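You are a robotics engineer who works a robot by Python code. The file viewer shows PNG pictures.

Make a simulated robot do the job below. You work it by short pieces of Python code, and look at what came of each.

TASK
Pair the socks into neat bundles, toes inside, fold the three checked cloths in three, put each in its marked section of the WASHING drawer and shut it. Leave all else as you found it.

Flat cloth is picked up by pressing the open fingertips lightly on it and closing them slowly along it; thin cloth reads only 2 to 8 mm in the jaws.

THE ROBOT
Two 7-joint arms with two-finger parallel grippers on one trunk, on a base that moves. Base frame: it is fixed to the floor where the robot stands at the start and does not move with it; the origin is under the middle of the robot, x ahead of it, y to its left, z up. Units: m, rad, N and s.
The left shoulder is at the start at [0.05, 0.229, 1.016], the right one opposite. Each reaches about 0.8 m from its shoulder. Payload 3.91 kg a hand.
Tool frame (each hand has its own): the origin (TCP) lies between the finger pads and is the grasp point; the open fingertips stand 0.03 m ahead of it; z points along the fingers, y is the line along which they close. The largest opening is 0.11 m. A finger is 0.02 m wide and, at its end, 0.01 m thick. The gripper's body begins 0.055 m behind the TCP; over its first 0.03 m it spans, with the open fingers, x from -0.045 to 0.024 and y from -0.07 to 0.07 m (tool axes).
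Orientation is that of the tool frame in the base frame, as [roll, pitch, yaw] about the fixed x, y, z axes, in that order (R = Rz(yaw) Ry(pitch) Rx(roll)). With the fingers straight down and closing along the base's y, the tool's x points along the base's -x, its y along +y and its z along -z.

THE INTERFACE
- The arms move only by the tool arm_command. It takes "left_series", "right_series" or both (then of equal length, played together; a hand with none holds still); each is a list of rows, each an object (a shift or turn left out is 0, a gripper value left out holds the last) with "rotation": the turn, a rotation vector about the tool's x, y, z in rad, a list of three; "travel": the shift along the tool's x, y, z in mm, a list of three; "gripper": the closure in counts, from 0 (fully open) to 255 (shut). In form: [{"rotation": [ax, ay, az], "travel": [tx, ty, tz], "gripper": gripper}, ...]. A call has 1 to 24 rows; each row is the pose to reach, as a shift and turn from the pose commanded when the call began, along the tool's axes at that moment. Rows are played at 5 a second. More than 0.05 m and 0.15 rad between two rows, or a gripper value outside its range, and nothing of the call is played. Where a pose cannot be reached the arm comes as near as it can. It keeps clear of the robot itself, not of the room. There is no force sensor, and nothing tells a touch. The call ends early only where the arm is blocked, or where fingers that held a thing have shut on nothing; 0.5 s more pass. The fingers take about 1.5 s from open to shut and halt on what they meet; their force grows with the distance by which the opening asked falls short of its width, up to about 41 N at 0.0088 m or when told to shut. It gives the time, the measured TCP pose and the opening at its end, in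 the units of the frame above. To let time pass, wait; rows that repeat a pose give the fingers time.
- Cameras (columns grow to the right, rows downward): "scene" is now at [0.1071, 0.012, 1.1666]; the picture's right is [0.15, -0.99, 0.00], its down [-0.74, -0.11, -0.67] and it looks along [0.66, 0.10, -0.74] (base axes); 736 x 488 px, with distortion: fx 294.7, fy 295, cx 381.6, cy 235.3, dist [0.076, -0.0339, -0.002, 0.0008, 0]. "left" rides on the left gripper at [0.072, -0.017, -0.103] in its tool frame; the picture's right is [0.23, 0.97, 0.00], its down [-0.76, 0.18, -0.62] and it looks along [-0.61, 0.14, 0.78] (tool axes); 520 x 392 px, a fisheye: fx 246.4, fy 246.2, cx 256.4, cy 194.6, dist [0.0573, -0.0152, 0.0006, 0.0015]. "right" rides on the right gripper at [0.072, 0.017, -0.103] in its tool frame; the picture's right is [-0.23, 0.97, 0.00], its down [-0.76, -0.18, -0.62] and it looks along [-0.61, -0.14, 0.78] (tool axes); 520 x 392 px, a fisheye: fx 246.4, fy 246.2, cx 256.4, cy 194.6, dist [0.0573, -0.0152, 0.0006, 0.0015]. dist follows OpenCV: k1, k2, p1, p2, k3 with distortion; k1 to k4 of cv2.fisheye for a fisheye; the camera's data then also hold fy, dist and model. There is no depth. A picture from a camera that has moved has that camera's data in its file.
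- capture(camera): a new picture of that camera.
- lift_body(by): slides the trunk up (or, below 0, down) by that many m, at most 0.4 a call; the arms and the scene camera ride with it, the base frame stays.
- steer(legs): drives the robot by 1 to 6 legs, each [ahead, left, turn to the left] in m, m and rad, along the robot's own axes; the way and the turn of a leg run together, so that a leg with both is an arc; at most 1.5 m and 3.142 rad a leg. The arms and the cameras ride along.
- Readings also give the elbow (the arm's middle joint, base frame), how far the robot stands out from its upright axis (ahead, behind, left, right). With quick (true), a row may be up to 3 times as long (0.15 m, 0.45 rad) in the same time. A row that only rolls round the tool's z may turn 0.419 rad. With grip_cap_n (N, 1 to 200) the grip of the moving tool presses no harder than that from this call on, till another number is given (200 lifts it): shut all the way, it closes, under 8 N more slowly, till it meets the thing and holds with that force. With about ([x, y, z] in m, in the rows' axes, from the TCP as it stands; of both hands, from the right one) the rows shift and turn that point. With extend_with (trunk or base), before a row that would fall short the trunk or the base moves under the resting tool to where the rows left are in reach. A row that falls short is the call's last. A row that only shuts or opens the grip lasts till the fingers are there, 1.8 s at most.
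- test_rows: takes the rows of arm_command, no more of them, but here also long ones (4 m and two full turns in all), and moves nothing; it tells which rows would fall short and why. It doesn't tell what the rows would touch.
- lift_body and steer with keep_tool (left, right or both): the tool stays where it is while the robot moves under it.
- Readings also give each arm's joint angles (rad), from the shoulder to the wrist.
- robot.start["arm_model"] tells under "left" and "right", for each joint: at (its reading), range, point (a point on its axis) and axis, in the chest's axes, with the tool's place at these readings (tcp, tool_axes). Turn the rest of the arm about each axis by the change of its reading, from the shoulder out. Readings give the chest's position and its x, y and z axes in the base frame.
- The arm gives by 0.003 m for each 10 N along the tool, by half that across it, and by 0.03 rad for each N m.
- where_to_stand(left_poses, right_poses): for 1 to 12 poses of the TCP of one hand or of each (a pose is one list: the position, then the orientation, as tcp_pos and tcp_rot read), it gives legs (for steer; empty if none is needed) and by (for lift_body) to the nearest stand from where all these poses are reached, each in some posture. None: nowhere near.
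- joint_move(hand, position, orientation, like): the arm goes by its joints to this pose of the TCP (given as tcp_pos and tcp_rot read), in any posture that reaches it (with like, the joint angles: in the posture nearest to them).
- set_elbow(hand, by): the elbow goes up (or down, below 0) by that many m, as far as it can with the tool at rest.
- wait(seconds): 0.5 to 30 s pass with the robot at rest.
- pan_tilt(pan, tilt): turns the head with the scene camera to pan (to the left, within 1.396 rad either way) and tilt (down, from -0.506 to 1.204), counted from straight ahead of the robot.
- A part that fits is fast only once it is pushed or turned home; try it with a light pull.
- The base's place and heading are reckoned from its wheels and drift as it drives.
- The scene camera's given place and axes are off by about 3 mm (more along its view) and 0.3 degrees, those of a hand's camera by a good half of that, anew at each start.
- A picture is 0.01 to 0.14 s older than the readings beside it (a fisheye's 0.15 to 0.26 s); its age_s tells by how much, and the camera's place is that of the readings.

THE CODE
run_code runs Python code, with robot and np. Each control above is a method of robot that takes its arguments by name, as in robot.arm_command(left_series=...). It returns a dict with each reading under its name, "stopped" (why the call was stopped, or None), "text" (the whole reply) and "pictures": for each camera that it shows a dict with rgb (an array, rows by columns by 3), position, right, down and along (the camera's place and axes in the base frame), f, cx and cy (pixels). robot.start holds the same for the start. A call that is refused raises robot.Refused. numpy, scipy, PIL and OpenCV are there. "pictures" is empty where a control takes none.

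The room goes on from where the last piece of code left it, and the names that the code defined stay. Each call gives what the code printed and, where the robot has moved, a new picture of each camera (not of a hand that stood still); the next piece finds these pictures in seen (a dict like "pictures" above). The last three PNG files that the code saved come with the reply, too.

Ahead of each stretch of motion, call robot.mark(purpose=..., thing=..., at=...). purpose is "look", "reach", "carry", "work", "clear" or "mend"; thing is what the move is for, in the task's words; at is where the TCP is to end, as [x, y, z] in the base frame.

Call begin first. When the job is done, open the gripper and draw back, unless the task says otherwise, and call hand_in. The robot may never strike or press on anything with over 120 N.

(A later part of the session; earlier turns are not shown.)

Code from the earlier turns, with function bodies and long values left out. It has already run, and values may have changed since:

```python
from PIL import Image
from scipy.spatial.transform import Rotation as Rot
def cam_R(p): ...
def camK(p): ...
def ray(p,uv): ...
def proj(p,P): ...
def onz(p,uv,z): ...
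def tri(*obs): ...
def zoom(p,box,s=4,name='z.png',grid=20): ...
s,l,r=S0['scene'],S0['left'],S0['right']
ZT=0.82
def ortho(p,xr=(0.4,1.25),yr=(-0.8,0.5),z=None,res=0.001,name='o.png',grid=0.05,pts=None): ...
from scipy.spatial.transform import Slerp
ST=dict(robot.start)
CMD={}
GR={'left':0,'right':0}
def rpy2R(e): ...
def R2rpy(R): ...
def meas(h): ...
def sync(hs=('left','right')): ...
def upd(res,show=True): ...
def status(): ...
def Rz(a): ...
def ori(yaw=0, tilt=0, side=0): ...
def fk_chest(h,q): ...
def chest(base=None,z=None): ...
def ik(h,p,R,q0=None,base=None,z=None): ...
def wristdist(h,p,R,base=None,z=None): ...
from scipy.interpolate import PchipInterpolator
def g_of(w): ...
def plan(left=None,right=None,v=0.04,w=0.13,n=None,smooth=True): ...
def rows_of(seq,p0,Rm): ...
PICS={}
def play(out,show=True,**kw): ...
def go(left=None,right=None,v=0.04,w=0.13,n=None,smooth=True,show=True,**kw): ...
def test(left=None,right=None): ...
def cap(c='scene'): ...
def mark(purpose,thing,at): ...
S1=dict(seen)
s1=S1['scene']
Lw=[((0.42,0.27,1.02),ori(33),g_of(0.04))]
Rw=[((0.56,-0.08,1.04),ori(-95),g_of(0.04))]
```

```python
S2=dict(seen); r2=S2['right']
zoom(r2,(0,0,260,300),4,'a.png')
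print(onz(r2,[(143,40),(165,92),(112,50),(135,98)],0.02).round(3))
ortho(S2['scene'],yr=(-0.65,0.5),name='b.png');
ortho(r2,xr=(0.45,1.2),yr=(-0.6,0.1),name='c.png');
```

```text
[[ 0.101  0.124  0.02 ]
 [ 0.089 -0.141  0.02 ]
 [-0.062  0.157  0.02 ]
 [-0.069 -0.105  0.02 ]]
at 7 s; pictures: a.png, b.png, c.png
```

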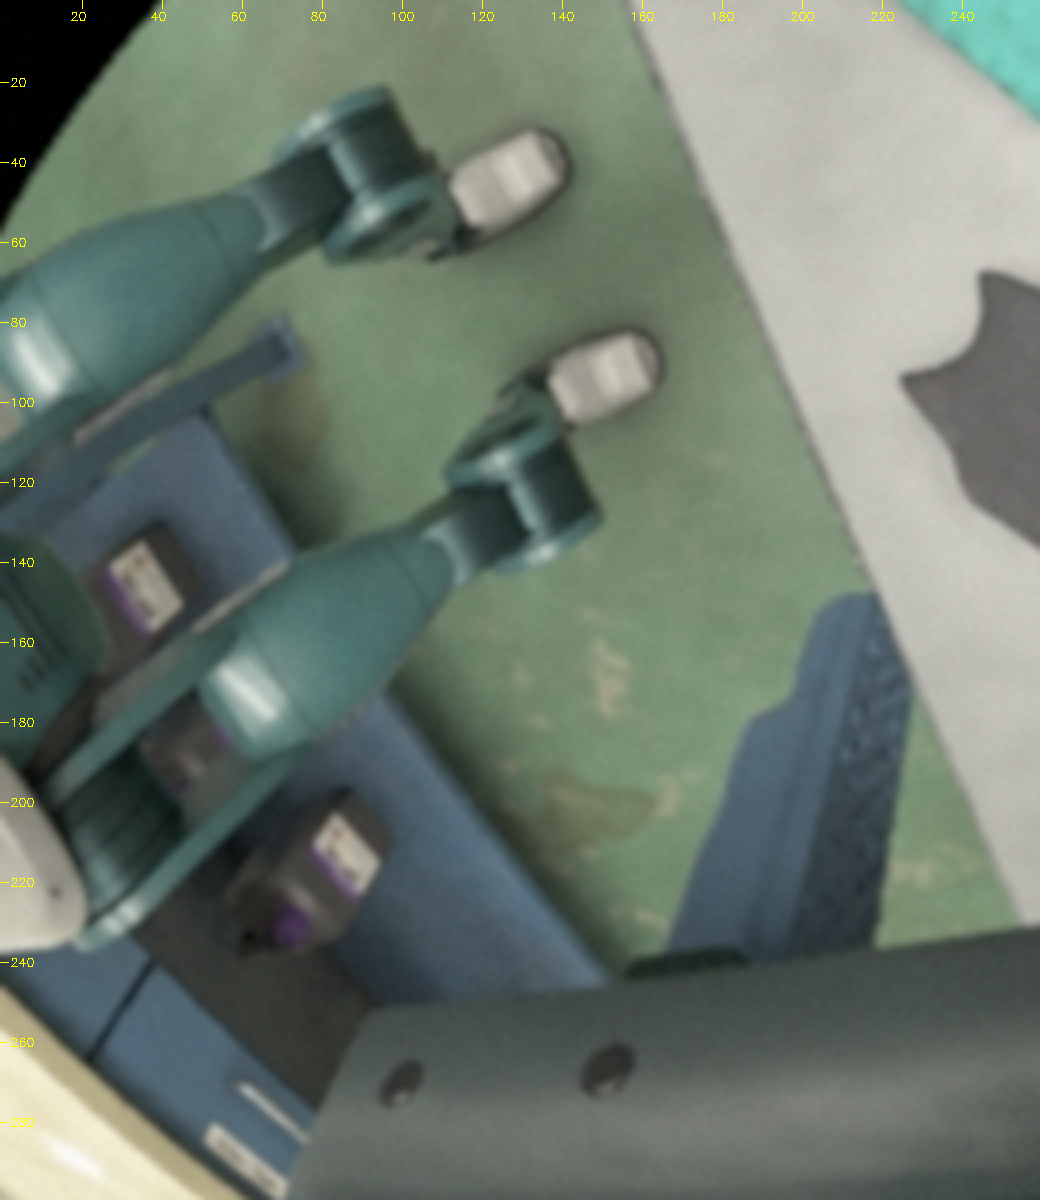

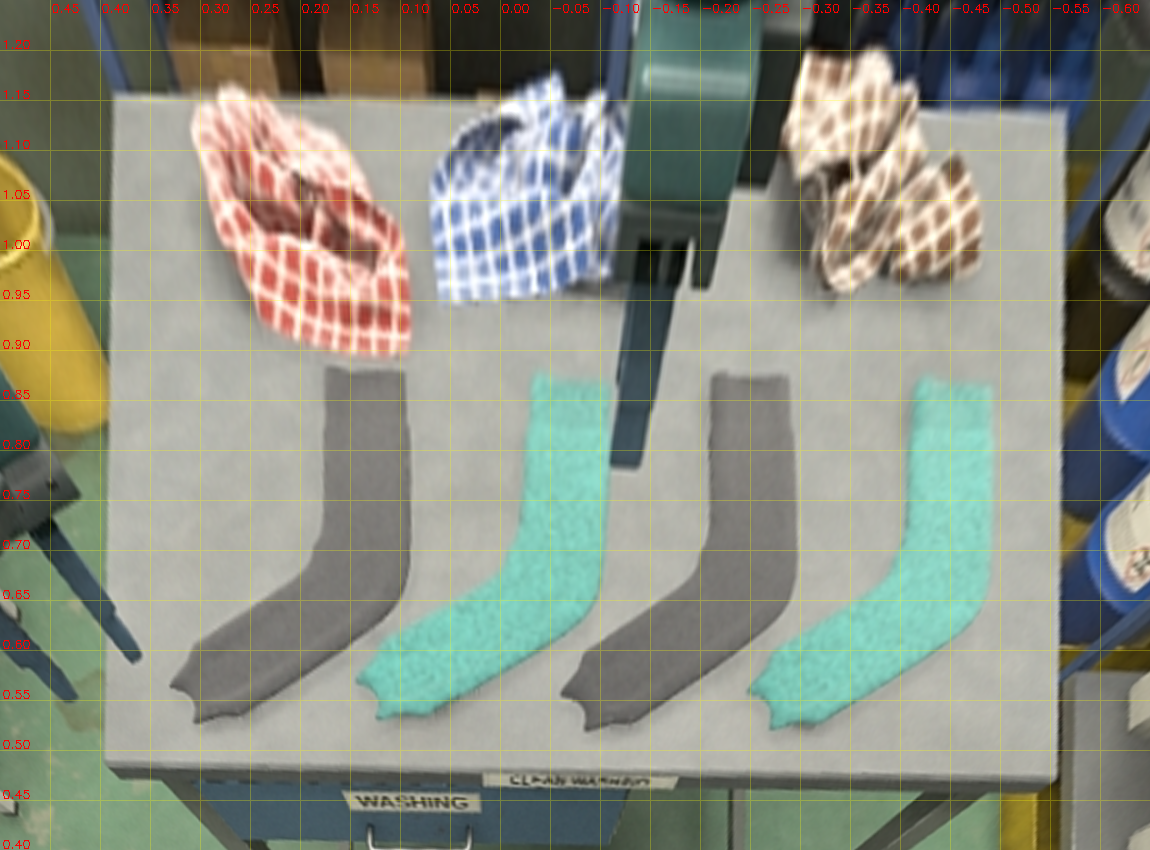

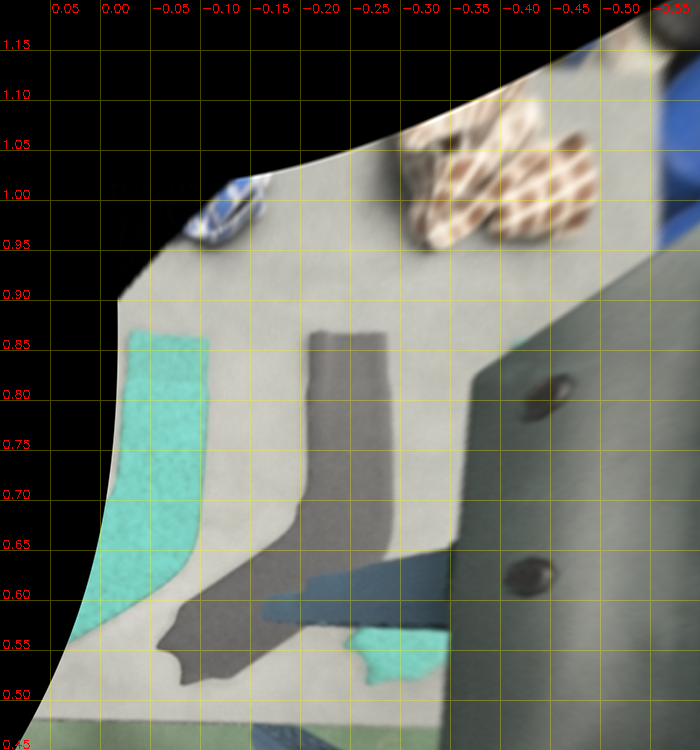

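```python
def ony(p,uv,y):
    d=ray(p,uv); t=(y-p['position'][1])/d[:,1]; return p['position']+d*t[:,None]
print(r2['position'])
print('R leg centre',ony(r2,[(133,115),(115,135),(90,155),(60,178),(30,210)],-0.13).round(3))
print('R leg inner/outer',ony(r2,[(122,102),(145,133)],-0.13).round(3))
print('L leg centre',ony(r2,[(93,38),(70,50),(40,72),(5,92)],0.13).round(3))
print('pelvis',ony(r2,[(25,160),(20,225)],-0.05).round(3))
print('behind', onz(r2,[(70,85),(155,245),(50,100)],0.0).round(3),onz(r2,[(70,85),(155,245),(50,100)],0.15).round(3))
for base in [(0.25,0.05,0),(0.27,0.1,0),(0.25,0.05,0.3),(0.27,-0.1,0),(0.27,-0.15,0)]:
    print(base,[round(wristdist(h,p,ori(0),base),3) for h,p in [('right',(0.845,0.135,0.85)),('right',(0.845,-0.25,0.85)),('right',(0.845,-0.07,0.85)),('right',(0.845,-0.45,0.85)),('left',(0.57,0.28,0.85)),('left',(0.57,-0.1,0.85)),('left',(0.57,-0.29,0.85))]])
```

```text
[ 0.5829 -0.0098  1.1444]
R leg centre [[ 0.075 -0.13   0.34 ]
 [ 0.109 -0.13   0.536]
 [ 0.068 -0.13   0.626]
 [-0.009 -0.13   0.698]
 [-0.029 -0.13   0.82 ]]
R leg inner/outer [[-0.479 -0.13  -0.493]
 [ 0.284 -0.13   0.664]]
L leg centre [[0.216 0.13  0.563]
 [0.17  0.13  0.606]
 [0.076 0.13  0.634]
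 [0.041 0.13  0.732]]
pelvis [[-0.55  -0.05   0.396]
 [ 0.384 -0.05   1.055]]
behind [[-0.403  0.132  0.   ]
 [-0.589 -1.101  0.   ]
 [-0.592  0.135  0.   ]] [[-0.274  0.114  0.15 ]
 [-0.435 -0.958  0.15 ]
 [-0.438  0.116  0.15 ]]
(0.25, 0.05, 0) [0.645, 0.568, 0.574, 0.626, 0.306, 0.487, 0.646]
(0.27, 0.1, 0) [0.605, 0.558, 0.548, 0.632, 0.293, 0.517, 0.683]
(0.25, 0.05, 0.3) [0.578, 0.51, 0.508, 0.582, 0.369, 0.533, 0.682]
(0.27, -0.1, 0) [0.715, 0.55, 0.603, 0.558, 0.326, 0.369, 0.509]
(0.27, -0.15, 0) [0.749, 0.56, 0.626, 0.549, 0.352, 0.34, 0.469]
at 7 s; pictures: none, as the robot has not moved
```

```python
def drive(x,y,th,**kw):
    bx,by,bt=ST['robot x, y, heading']; d=th-bt
    v=Rz(-bt-d/2)[:2,:2]@np.array([x-bx,y-by]); k=1 if abs(d)<1e-4 else (d/2)/np.sin(d/2)
    res=upd(robot.steer(legs=[[float(v[0]*k),float(v[1]*k),float(d)]],**kw),False); sync(); status(); return res
mark('reach','grey sock',(0.835,0.085,1.04))
drive(0.26,0.08,0.15)
upd(robot.pan_tilt(pan=-0.25,tilt=1.08),False); print(ST['stands out'])
```

```text
t 9.3 stopped None base [0.259, 0.0811, 0.148] chest z 1.1847
  left [0.6334, 0.4073, 1.0209] [-3.14, 0.004, -2.419] open 0.0399 err mm [0. 0. 0.] elbow [0.3981, 0.595, 1.2201] q [ 1.8   1.06 -1.76  1.96 -1.47  1.53 -1.68]
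  right [0.8235, 0.082, 1.0406] [3.138, 0.0, 1.632] open 0.0399 err mm [0. 0. 0.] elbow [0.6501, -0.163, 1.203] q [ 1.63  0.28 -1.51  1.16 -1.56  1.66 -0.61]
[0.62, 0.3, 0.56, 0.36]
at 10 s; pictures: scene, right, left
```

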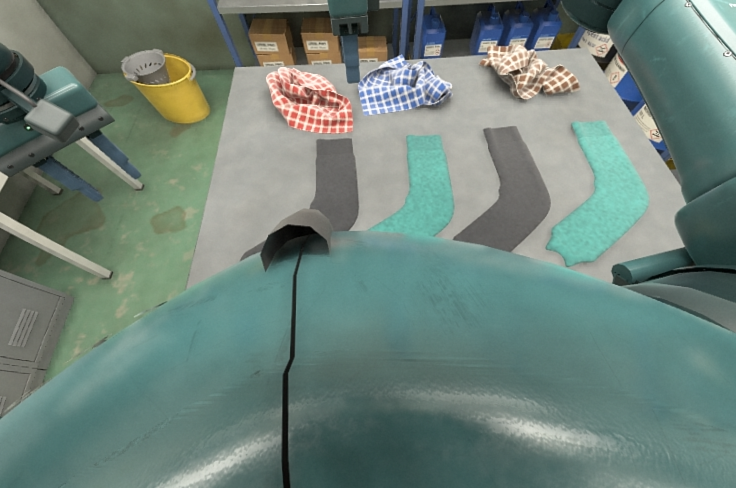

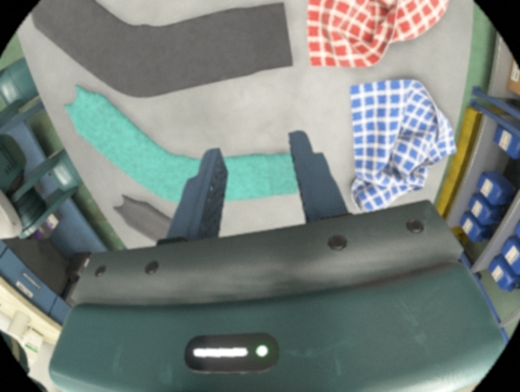

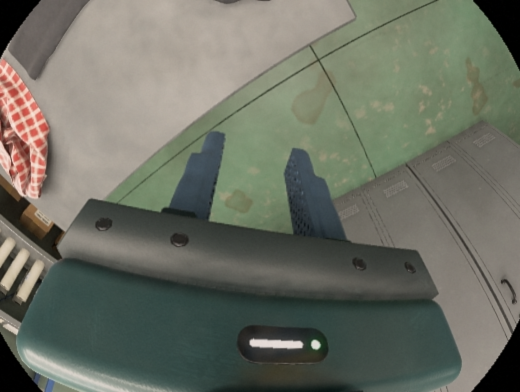

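```python
S3=dict(seen)
ortho(S3['scene'],xr=(0.5,1.2),yr=(-0.6,0.45),z=0.825,name='a.png');
ortho(S3['right'],xr=(0.45,1.2),yr=(-0.2,0.35),z=0.825,name='b.png');
ortho(S2['scene'],xr=(0.5,1.2),yr=(-0.6,0.45),z=0.825,name='c.png');
```

```text
at 10 s; pictures: a.png, b.png, c.png
```

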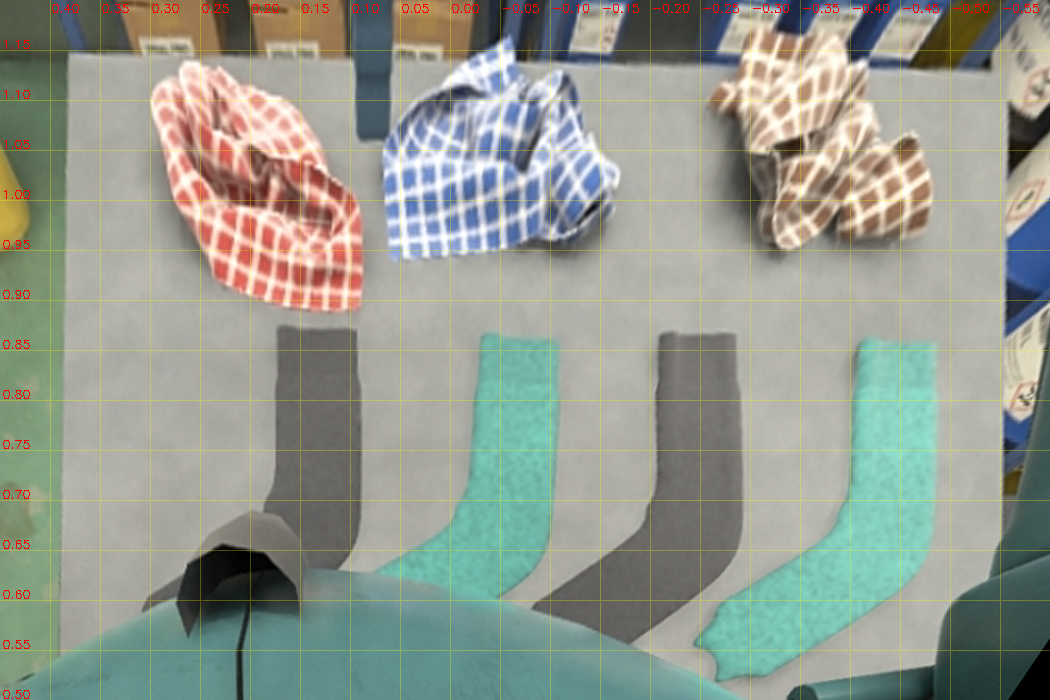

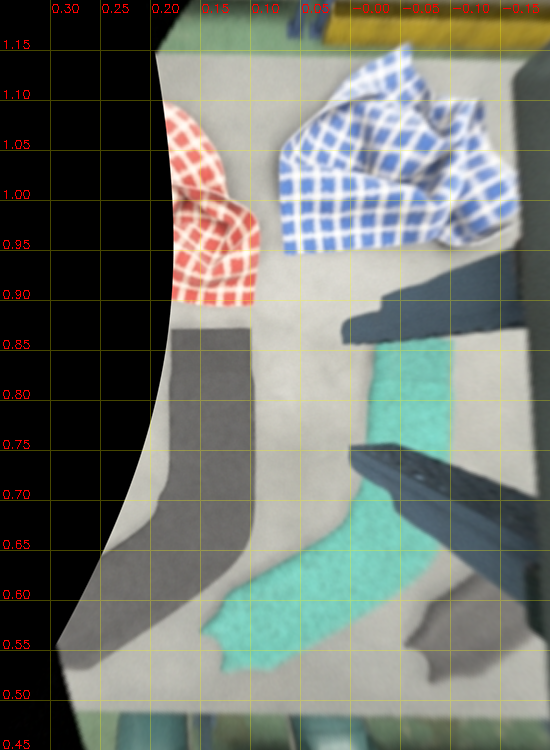

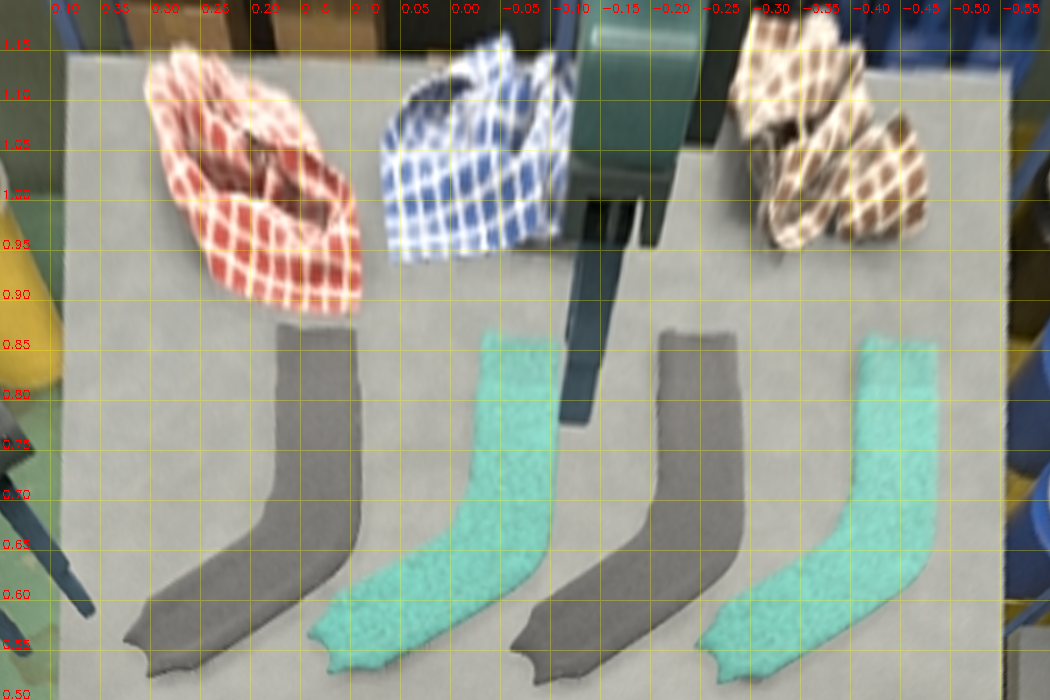

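```python
Lw=[((0.575,0.29,0.92),ori(34)),((0.568,0.276,0.868),ori(34))]; Rw=[((0.84,0.132,0.92),ori(-90)),((0.841,0.138,0.868),ori(-90))]
test(Lw,Rw)
mark('reach','grey sock',Rw[-1][0])
go(Lw,Rw,v=[0.04,0.025]);
```

```text
every row is in reach
t 12.5 stopped None base [0.2594, 0.0813, 0.148] chest z 1.1856
  left [0.5684, 0.276, 0.8681] [3.14, 0.002, -2.548] open 0.0399 err mm [ 0.4 -0.   0.1] elbow [0.478, 0.546, 1.1559] q [ 1.48  0.76 -1.93  2.16 -1.88  1.26 -1.23]
  right [0.8408, 0.138, 0.8686] [-3.14, 0.002, 1.574] open 0.0399 err mm [-0.2  0.   0.6] elbow [0.6366, -0.0739, 1.1182] q [ 1.35 -0.   -1.62  0.71 -1.68  1.38 -0.7 ]
at 12 s; pictures: scene, right, left
```

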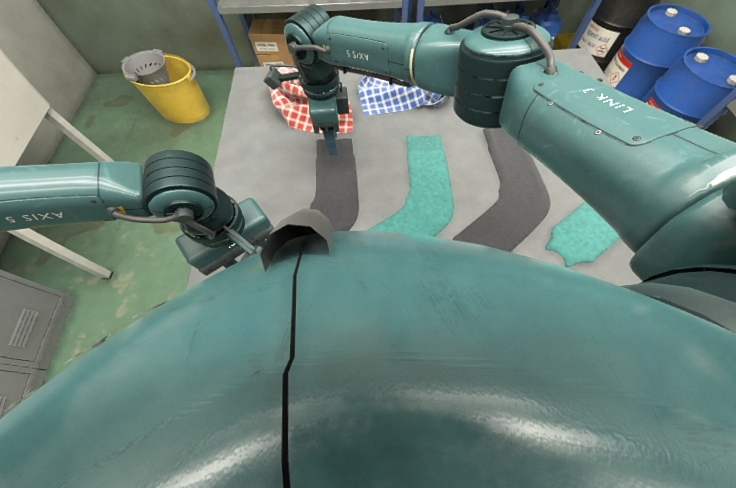

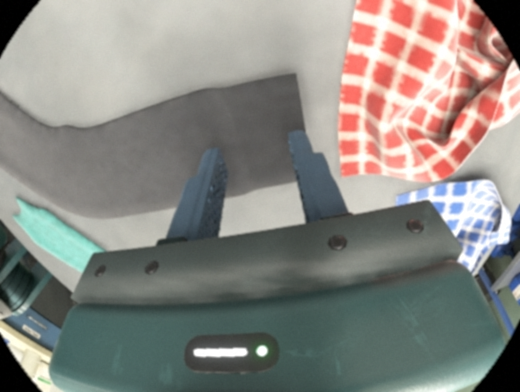

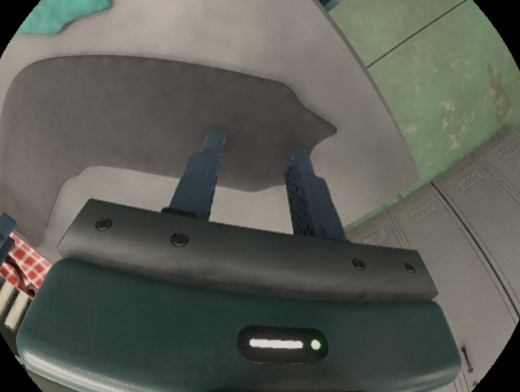

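```python
S4=dict(seen)
print(tri((S3['right'],(309,66)),(S4['right'],(341,177))))
print(onz(S4['right'],[(296,74),(297,180)],0.826), onz(S4['left'],[(337,130),(286,81)],0.826))
def lower(z,hs=('left','right'),n=2,**kw):
    a={h:[((CMD[h][0][0],CMD[h][0][1],z[h] if isinstance(z,dict) else z),)] for h in hs}
    return go(**a,n=[n],**kw)
lower(0.853);
```

```text
(array([0.8953, 0.0961, 0.8212]), [0.0017, 0.0017])
[[0.87306052 0.17886222 0.826     ]
 [0.8629657  0.10415228 0.826     ]] [[0.52136272 0.30283764 0.826     ]
 [0.52658182 0.25672981 0.826     ]]
t 13.3 stopped None base [0.2594, 0.0813, 0.148] chest z 1.1856
  left [0.5681, 0.2761, 0.8534] [3.14, 0.002, -2.548] open 0.0399 err mm [0.1 0.1 0.4] elbow [0.4791, 0.543, 1.148] q [ 1.44  0.75 -1.95  2.14 -1.92  1.24 -1.23]
  right [0.8412, 0.1378, 0.8537] [-3.14, 0.002, 1.574] open 0.0399 err mm [ 0.2 -0.2  0.7] elbow [0.634, -0.0689, 1.1109] q [ 1.33 -0.02 -1.62  0.66 -1.68  1.35 -0.72]
at 13 s; pictures: scene, right, left
```

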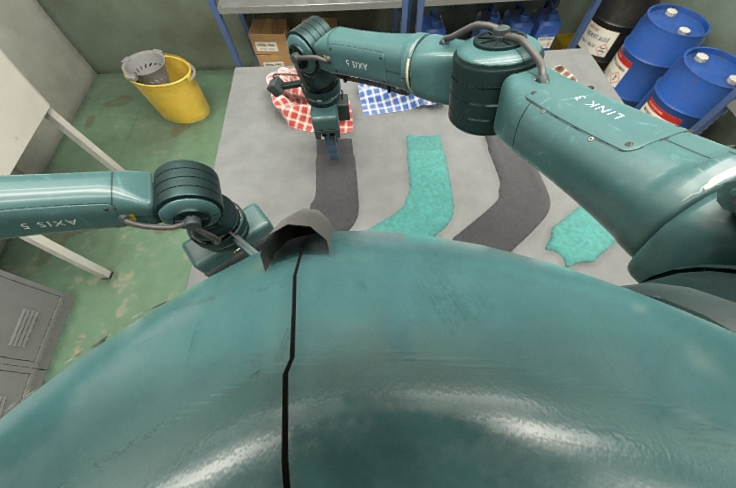

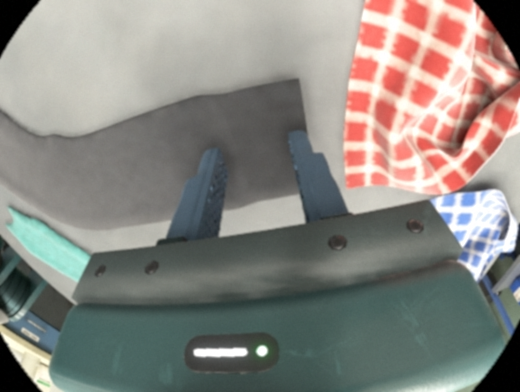

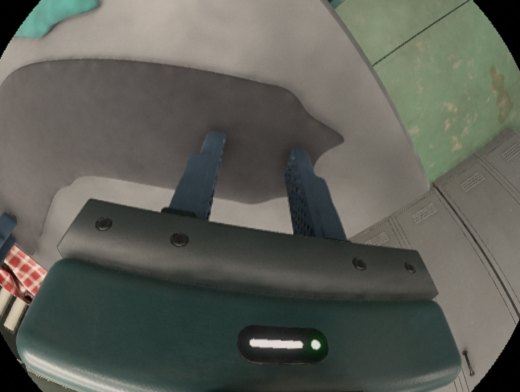

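```python
lower(0.849,n=1);
```

```text
t 13.8 stopped None base [0.2594, 0.0813, 0.148] chest z 1.1857
  left [0.5682, 0.2759, 0.8505] [3.141, 0.002, -2.548] open 0.0399 err mm [ 0.2 -0.1  1.5] elbow [0.4791, 0.543, 1.1458] q [ 1.44  0.75 -1.95  2.13 -1.92  1.24 -1.23]
  right [0.8411, 0.1378, 0.8504] [3.142, 0.002, 1.574] open 0.0399 err mm [ 0.1 -0.2  1.4] elbow [0.6331, -0.068, 1.109] q [ 1.32 -0.03 -1.63  0.65 -1.68  1.35 -0.73]
at 14 s; pictures: scene, right
```

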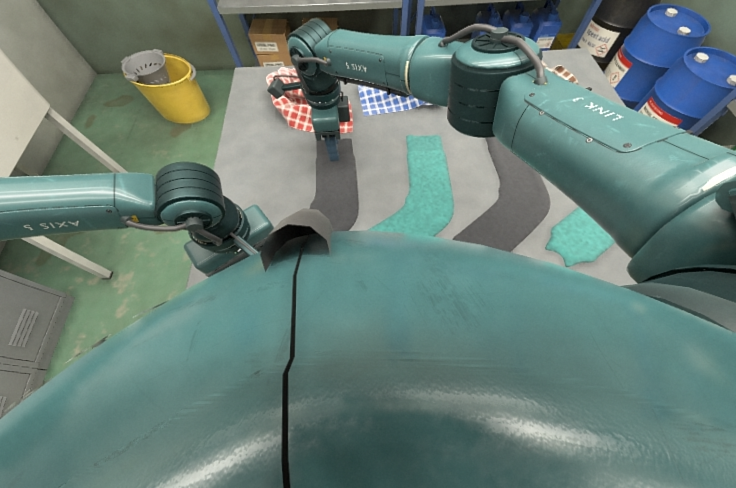

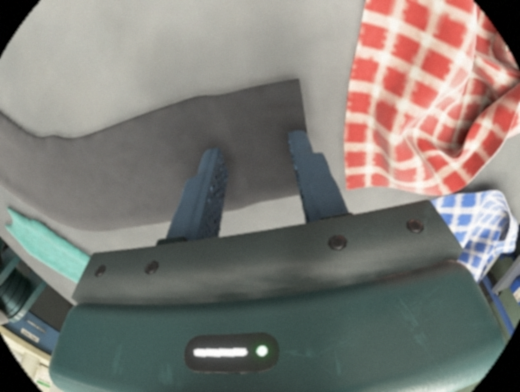

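```python
mark('work','grey sock',CMD['right'][0])
go([(None,None,255)],[(None,None,255)],n=[6]);
for c in('left','right'): Image.fromarray(cap(c)['rgb']).resize((1040,784),Image.BICUBIC).save(c+'.png')
```

```text
t 16.4 stopped None base [0.2594, 0.0813, 0.148] chest z 1.1856
  left [0.5688, 0.2754, 0.8508] [-3.136, -0.002, -2.548] open 0.003 err mm [ 0.8 -0.6  1.8] elbow [0.4791, 0.543, 1.1458] q [ 1.44  0.75 -1.95  2.13 -1.92  1.23 -1.24]
  right [0.8403, 0.1383, 0.8501] [3.138, -0.002, 1.574] open 0.0033 err mm [-0.7  0.3  1.1] elbow [0.6341, -0.07, 1.1091] q [ 1.32 -0.02 -1.63  0.67 -1.69  1.34 -0.72]
at 16 s; pictures: scene, right, left, left.png, right.png
```

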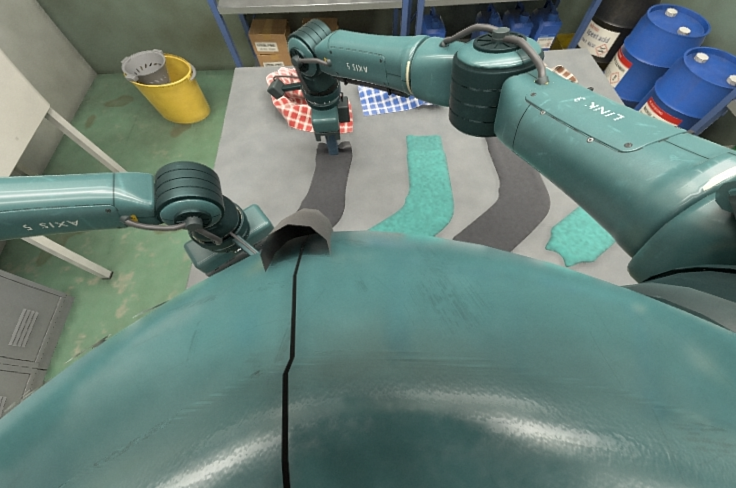

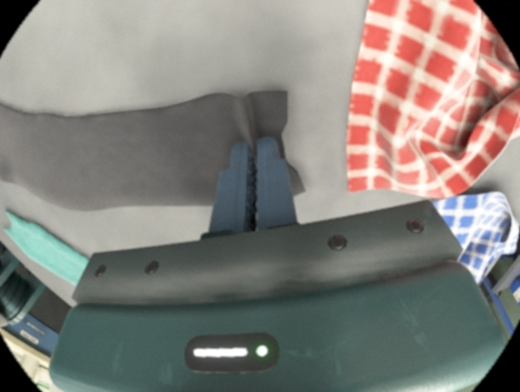

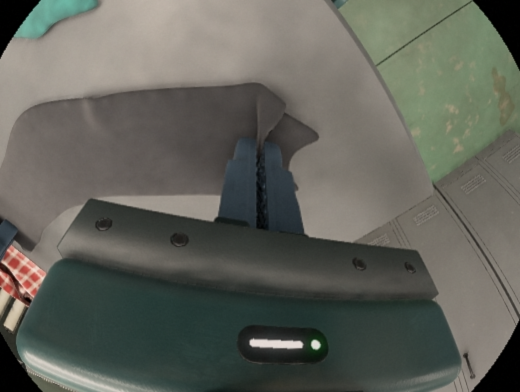

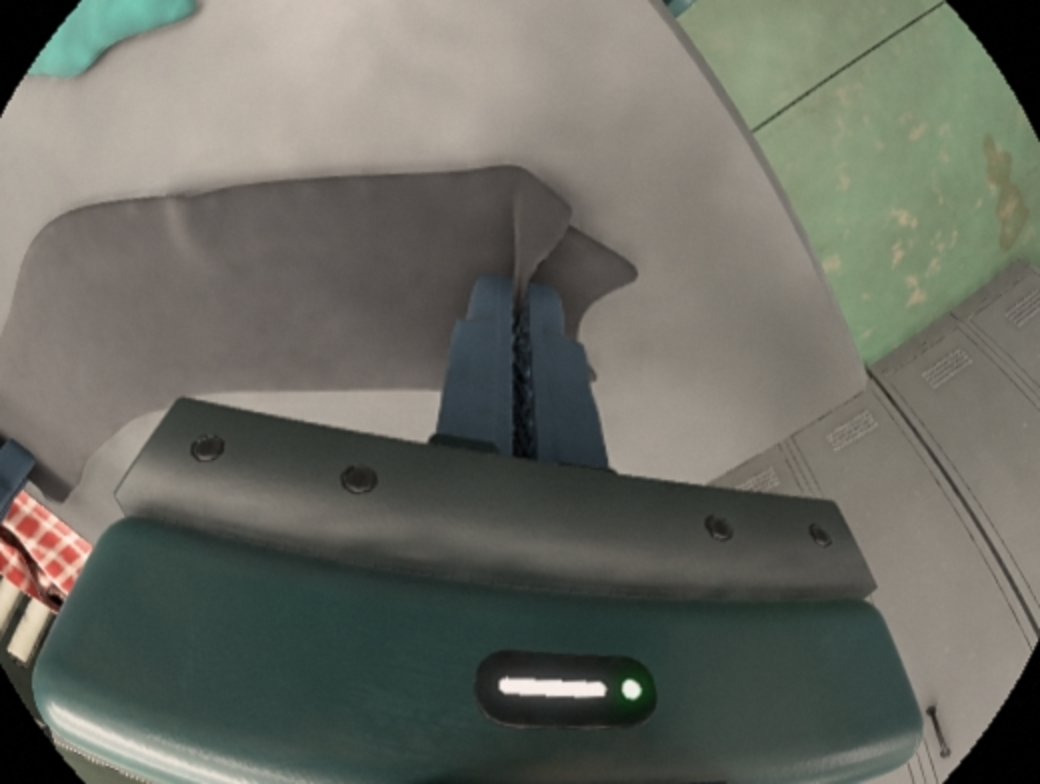

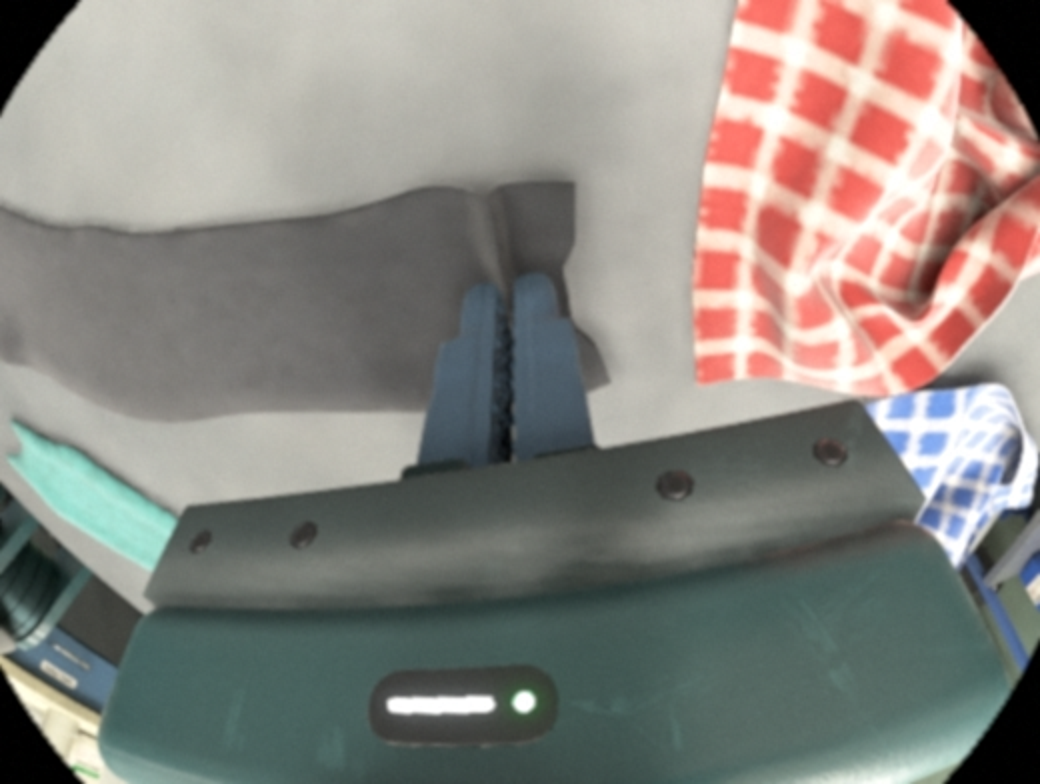

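```python
pl0=np.array([0.568,0.276,0.85]); pr0=np.array([0.841,0.138,0.85])
ul=np.array([-0.56,0.83,0]); ur=np.array([1.,0,0])
shl=np.array([-0.009,-0.387,0]); shr=np.array([-0.006,-0.381,0]); nrm=np.array([-0.45,-0.89,0]); Z=np.array([0,0,1.])
plT=pl0+shl-0.017*ul; prT=pr0+shr-0.017*ur
Lw=[(pl0-0.017*ul+0.11*Z+[0,-0.03,0],),(pl0-0.017*ul+0.16*Z+[0,-0.15,0],),(plT+0.06*nrm+0.15*Z,)]
Rw=[(pr0-0.017*ur+0.11*Z+[0,-0.03,0],),(pr0-0.017*ur+0.16*Z+[0,-0.15,0],),(prT+0.06*nrm+0.15*Z,)]
test(Lw,Rw)
mark('carry','grey sock',prT)
go(Lw,Rw,v=0.03);
```

```text
left hand would fall short: row 3 (row 3: joint 2 at its end (1 is at the shoulder); short by 0.092 m and 0.0 rad; no clear posture reaches the last pose from here; it does with the base 0.0 m ahead and -0.2 to the left; with extend_with the robot looks for a place from which the rows are in reach)
t 20.3 stopped None base [0.2594, 0.0813, 0.148] chest z 1.1851
  left [0.5588, -0.0873, 1.0069] [-3.138, 0.0, -2.548] open 0.003 err mm [17.3 91.2  6.9] elbow [0.5669, 0.2141, 1.2099] q [ 1.66 -0.41 -1.6   1.41 -1.48  1.52 -0.88]
  right [0.8018, -0.235, 1.0053] [3.138, -0.002, 1.576] open 0.0033 err mm [10.8 61.4  5.3] elbow [0.5381, -0.3802, 1.1821] q [ 1.54  1.1  -1.5   1.52 -1.59  1.61 -1.01]
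at 20 s; pictures: scene, right, left
```

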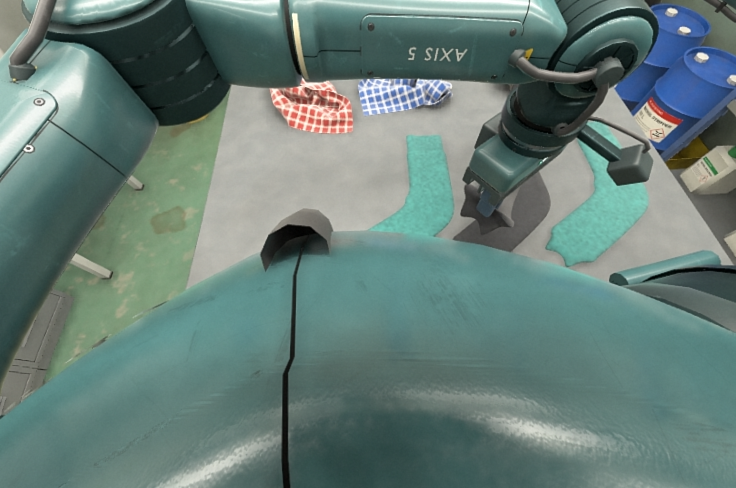

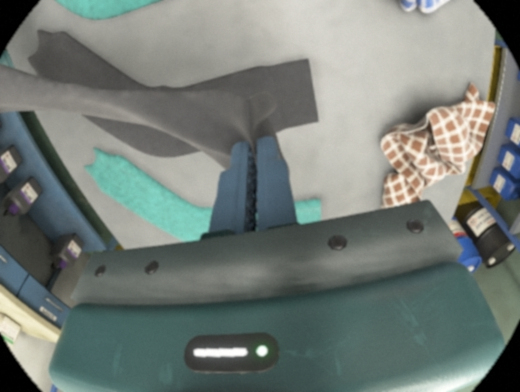

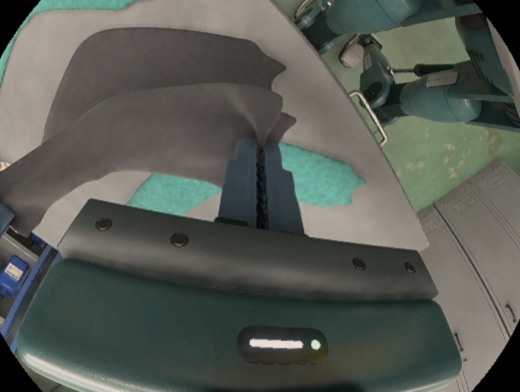

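```python
print(ST['text'][:300])
sync()
def play(out,show=True,check=True,**kw):
    n=len(next(iter(out.values()))); i=0; res=None
    if check:
        idx=sorted(set(np.linspace(0,n-1,min(n,24)).round().astype(int)))
        t=robot.test_rows(**{h+'_series':rows_of([s[j] for j in idx],*CMD[h]) for h,s in out.items()})
        if 'every row is in reach' not in t['text']: raise RuntimeError('not played: '+t['text'])
    nc=int(np.ceil(n/24)); size=int(np.ceil(n/nc))
    while i<n:
        args={h+'_series':rows_of(s[i:i+size],*CMD[h]) for h,s in out.items()}
        res=robot.arm_command(**args,**kw); upd(res,False)
        for h,s in out.items():
            e=s[i:i+size][-1]; CMD[h]=(e[0].copy(),e[1].copy()); GR[h]=e[2]
        far=max(np.linalg.norm(meas(h)[0]-CMD[h][0]) for h in out)
        if res['stopped'] or far>0.015 or not res['text'].startswith('clock'):
            print('NOTE',res['stopped'],res['text'].split('clock')[0])
        if res['stopped'] or far>0.015:
            status(); sync(out.keys()); raise RuntimeError('move ended early')
        i+=size
    if show: status()
    return res
print('right shelf',onz(S2['scene'],[(622,268),(700,400),(718,418)],0.0).round(2), onz(S2['scene'],[(603,221),(736,390)],0.3).round(2))
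mark('carry','grey sock',CMD['right'][0])
drive(0.26,-0.11,0.12,keep_tool='both');
```

```text
clock: 20.3
left_tcp_pos: [0.5588, -0.0873, 1.0069]
left_tcp_rot: [-3.138, 0.0, -2.548]
left_opening: 0.003
left_joint angles: [1.662, -0.408, -1.599, 1.407, -1.478, 1.52, -0.883]
left_elbow: [0.5669, 0.2141, 1.2099]
left hand out of reach, approached as far as the arm can: row 17 (row 17: joint 2 a
right shelf [[ 0.96 -1.37  0.  ]
 [ 0.33 -1.28  0.  ]
 [ 0.26 -1.31  0.  ]] [[ 1.04 -1.14  0.3 ]
 [ 0.29 -1.13  0.3 ]]
t 24.7 stopped None base [0.2575, -0.1107, 0.116] chest z 1.185
  left [0.5567, -0.0853, 1.0076] [-3.14, -0.002, -2.543] open 0.003 err mm [0. 0. 0.] elbow [0.5752, 0.2149, 1.2141] q [ 1.67  0.24 -1.61  2.06 -1.5   1.51 -0.84]
  right [0.7999, -0.2325, 1.0053] [3.14, 0.002, 1.574] open 0.0033 err mm [0. 0. 0.] elbow [0.6133, -0.467, 1.1821] q [ 1.56  0.64 -1.52  1.48 -1.59  1.62 -0.61]
at 25 s; pictures: scene
```

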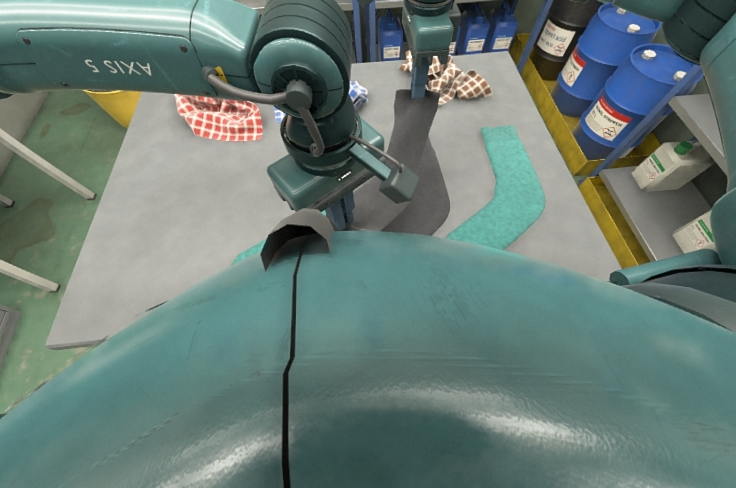

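```python
l=cap('left'); r=cap('right'); s=cap('scene')
zoom(l,(0,0,400,260),3,'a.png'); zoom(r,(0,0,400,260),3,'b.png'); zoom(s,(300,60,520,260),4,'c.png');
```

```text
at 26 s; pictures: a.png, b.png, c.png
```

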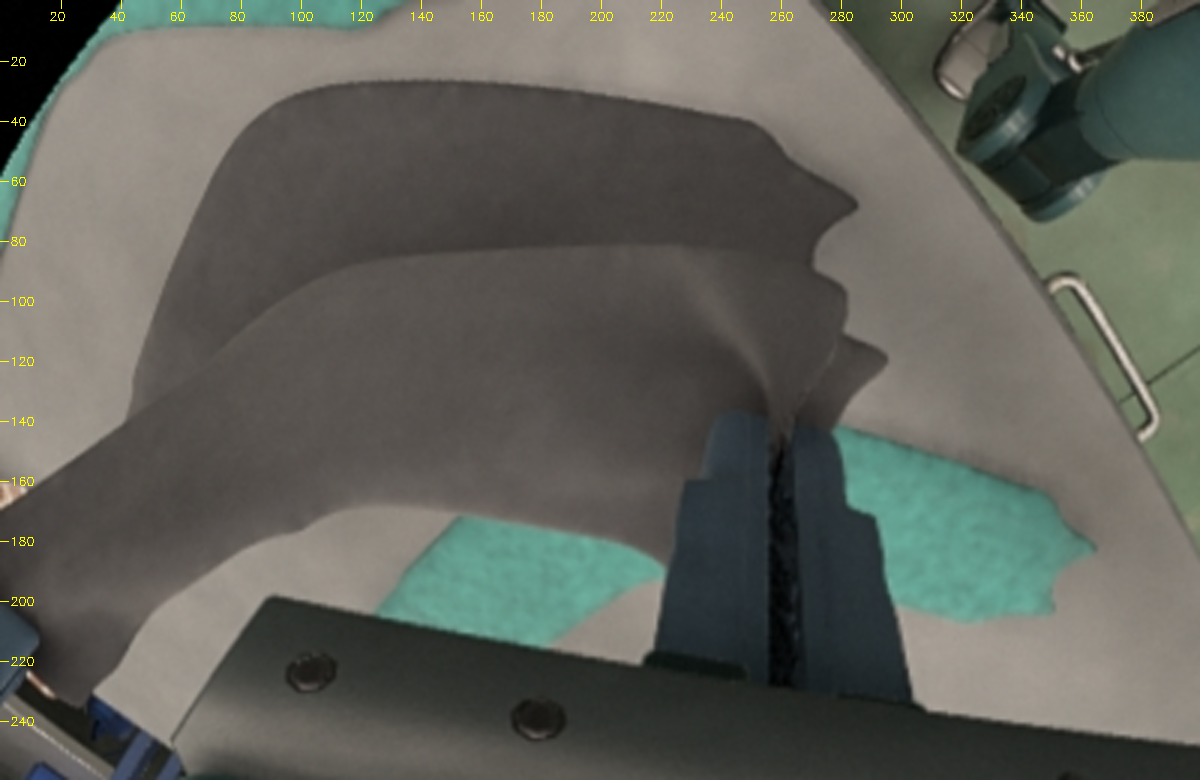

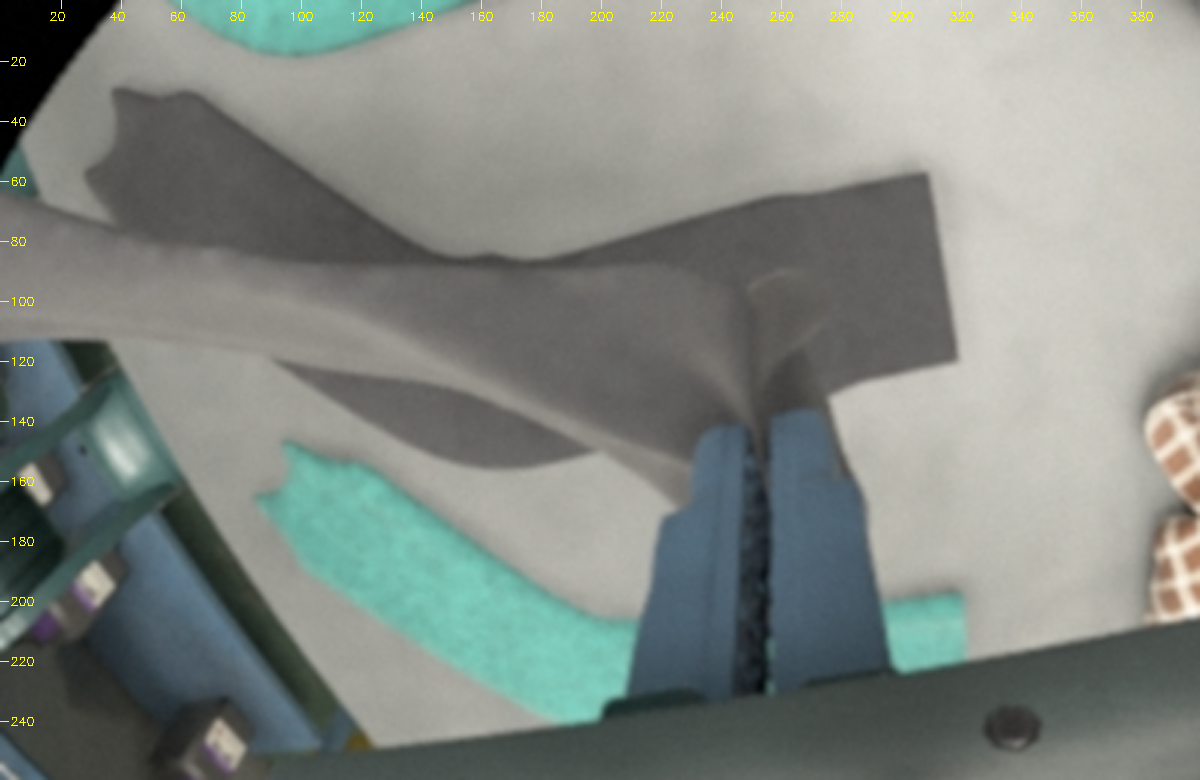

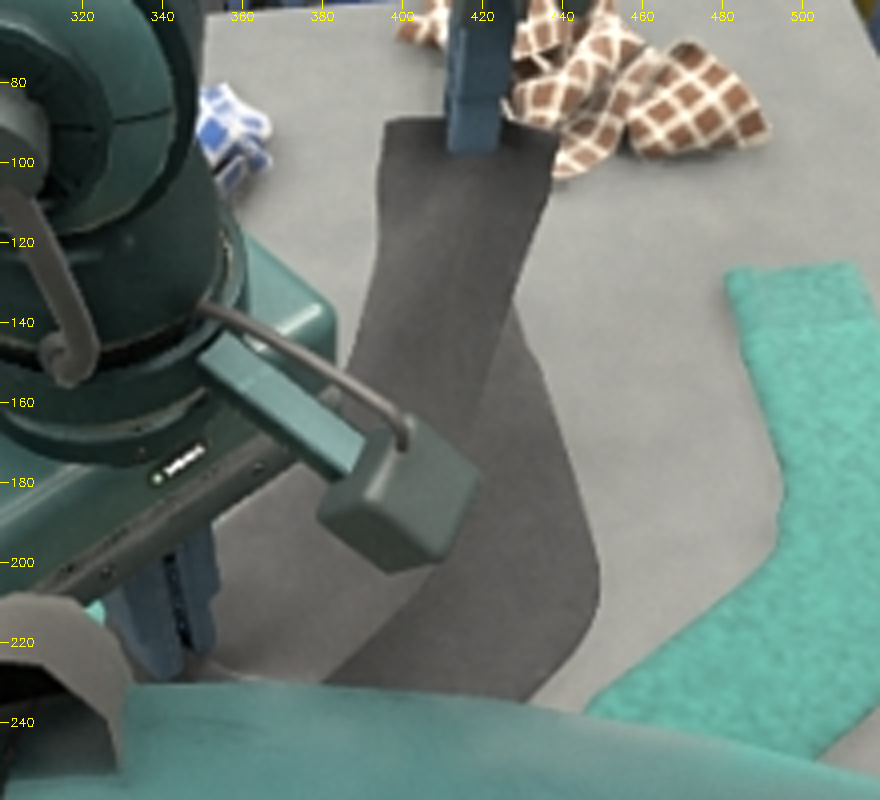

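```python
for a in [(100,95),(112,89),(125,86)]:
    print(a,[ (b,)+tri((l,a),(r,b)) for b in [(110,123),(130,126),(150,129)]])
for a in [(100,176),(115,170)]:
    print(a,[ (b,)+tri((l,a),(r,b)) for b in [(80,82),(100,87),(120,88)]])
print('mate cuff',onz(r,[(309,57),(319,119)],0.824),'toe',onz(r,[(38,29),(28,58)],0.826),onz(l,[(285,68)],0.826),'heel',onz(l,[(95,32)],0.824))
```

```text
(100, 95) [((110, 123), array([ 0.6528, -0.206 ,  0.8911]), [0.0015, 0.0015]), ((130, 126), array([ 0.6641, -0.2157,  0.8751]), [0.003, 0.003]), ((150, 129), array([ 0.6764, -0.226 ,  0.8581]), [0.0078, 0.0078])]
(112, 89) [((110, 123), array([ 0.6455, -0.2049,  0.8803]), [0.0018, 0.0018]), ((130, 126), array([ 0.6567, -0.2149,  0.8629]), [0.0068, 0.0068]), ((150, 129), array([ 0.6691, -0.2255,  0.8446]), [0.0121, 0.0121])]
(125, 86) [((110, 123), array([ 0.639 , -0.2021,  0.8707]), [0.0064, 0.0064]), ((130, 126), array([ 0.6502, -0.2121,  0.8523]), [0.0121, 0.0121]), ((150, 129), array([ 0.6625, -0.2227,  0.8331]), [0.0181, 0.0181])]
(100, 176) [((80, 82), array([ 0.6849, -0.1549,  0.9453]), [0.0002, 0.0002]), ((100, 87), array([ 0.6942, -0.1606,  0.9368]), [0.0047, 0.0047]), ((120, 88), array([ 0.7048, -0.1649,  0.9275]), [0.0081, 0.0081])]
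(115, 170) [((80, 82), array([ 0.6769, -0.1507,  0.9352]), [0.0036, 0.0036]), ((100, 87), array([ 0.6863, -0.1565,  0.9259]), [0.009, 0.009]), ((120, 88), array([ 0.6972, -0.1609,  0.9156]), [0.013, 0.013])]
mate cuff [[ 0.86519091 -0.20532688  0.824     ]
 [ 0.86725393 -0.28214694  0.824     ]] toe [[ 0.55665286 -0.05630507  0.826     ]
 [ 0.51874489 -0.08110285  0.826     ]] [[ 0.51462829 -0.08454499  0.826     ]] heel [[ 0.63521276 -0.27951151  0.824     ]]
at 26 s; pictures: none, as the robot has not moved
```

```python
def P(x,y,z): return np.array([x,y,z],float)
plT=P(0.568,-0.125,0.855); prT=P(0.818,-0.243,0.855)
Lw=[(P(0.547,-0.165,0.965),),(P(0.546,-0.168,0.94),),(plT+0.018*nrm+0.055*Z,),(plT+0.003*nrm+0.025*Z,),(plT,)]
Rw=[(P(0.793,-0.296,0.965),),(P(0.793,-0.297,0.94),),(prT+0.018*nrm+0.055*Z,),(prT+0.003*nrm+0.025*Z,),(prT,)]
mark('carry','grey sock',prT)
go(Lw,Rw,v=[0.025,0.015,0.018,0.018,0.015]);
```

```text
t 29.0 stopped None base [0.2576, -0.1108, 0.116] chest z 1.185
  left [0.5684, -0.1252, 0.8545] [-3.14, -0.004, -2.543] open 0.003 err mm [ 0.4 -0.2 -0.5] elbow [0.584, 0.162, 1.1339] q [ 1.43  0.07 -1.9   1.82 -1.8   1.28 -0.85]
  right [0.8181, -0.2429, 0.8551] [3.14, 0.002, 1.572] open 0.0033 err mm [0.1 0.1 0.1] elbow [0.6109, -0.4499, 1.114] q [ 1.31  0.57 -1.59  1.29 -1.74  1.35 -0.72]
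at 29 s; pictures: scene, right, left
```

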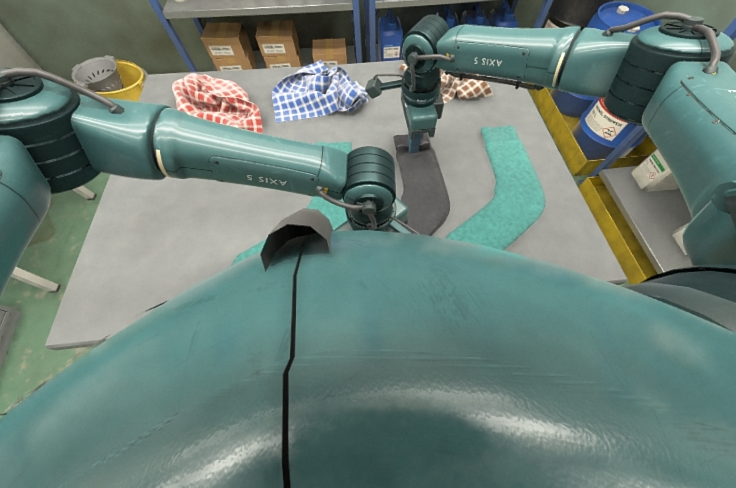

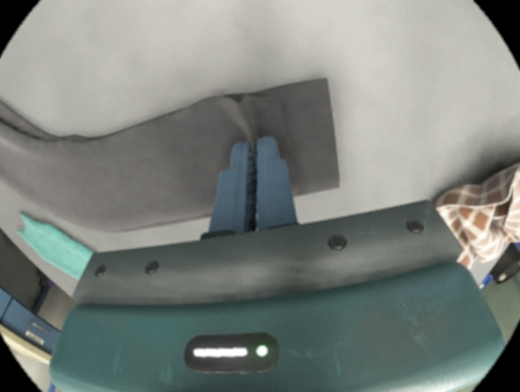

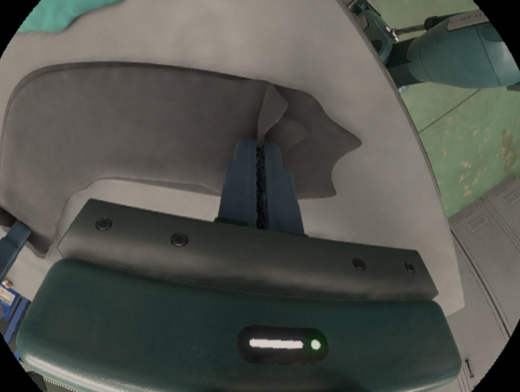

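```python
mark('clear','grey sock',prT+[0.02,0,0.07])
g=g_of(0.044)
Lw=[(plT+0.019*ul-0.002*Z,None,g),(None,),(plT+0.022*ul+0.07*Z,)]
Rw=[(prT+0.019*ur-0.002*Z,None,g),(None,),(prT+0.02*ur+0.07*Z,)]
go(Lw,Rw,n=[5,1,3],smooth=False);
```

```text
t 31.3 stopped None base [0.2576, -0.1108, 0.116] chest z 1.1849
  left [0.5556, -0.1067, 0.9249] [-3.138, -0.002, -2.541] open 0.0439 err mm [-0.1  0.  -0.1] elbow [0.5832, 0.1878, 1.1739] q [ 1.55  0.15 -1.79  1.99 -1.68  1.38 -0.81]
  right [0.8382, -0.2427, 0.9252] [3.14, 0.002, 1.574] open 0.0436 err mm [0.2 0.3 0.2] elbow [0.619, -0.4469, 1.1441] q [ 1.42  0.56 -1.54  1.26 -1.68  1.48 -0.76]
at 31 s; pictures: scene, right, left
```

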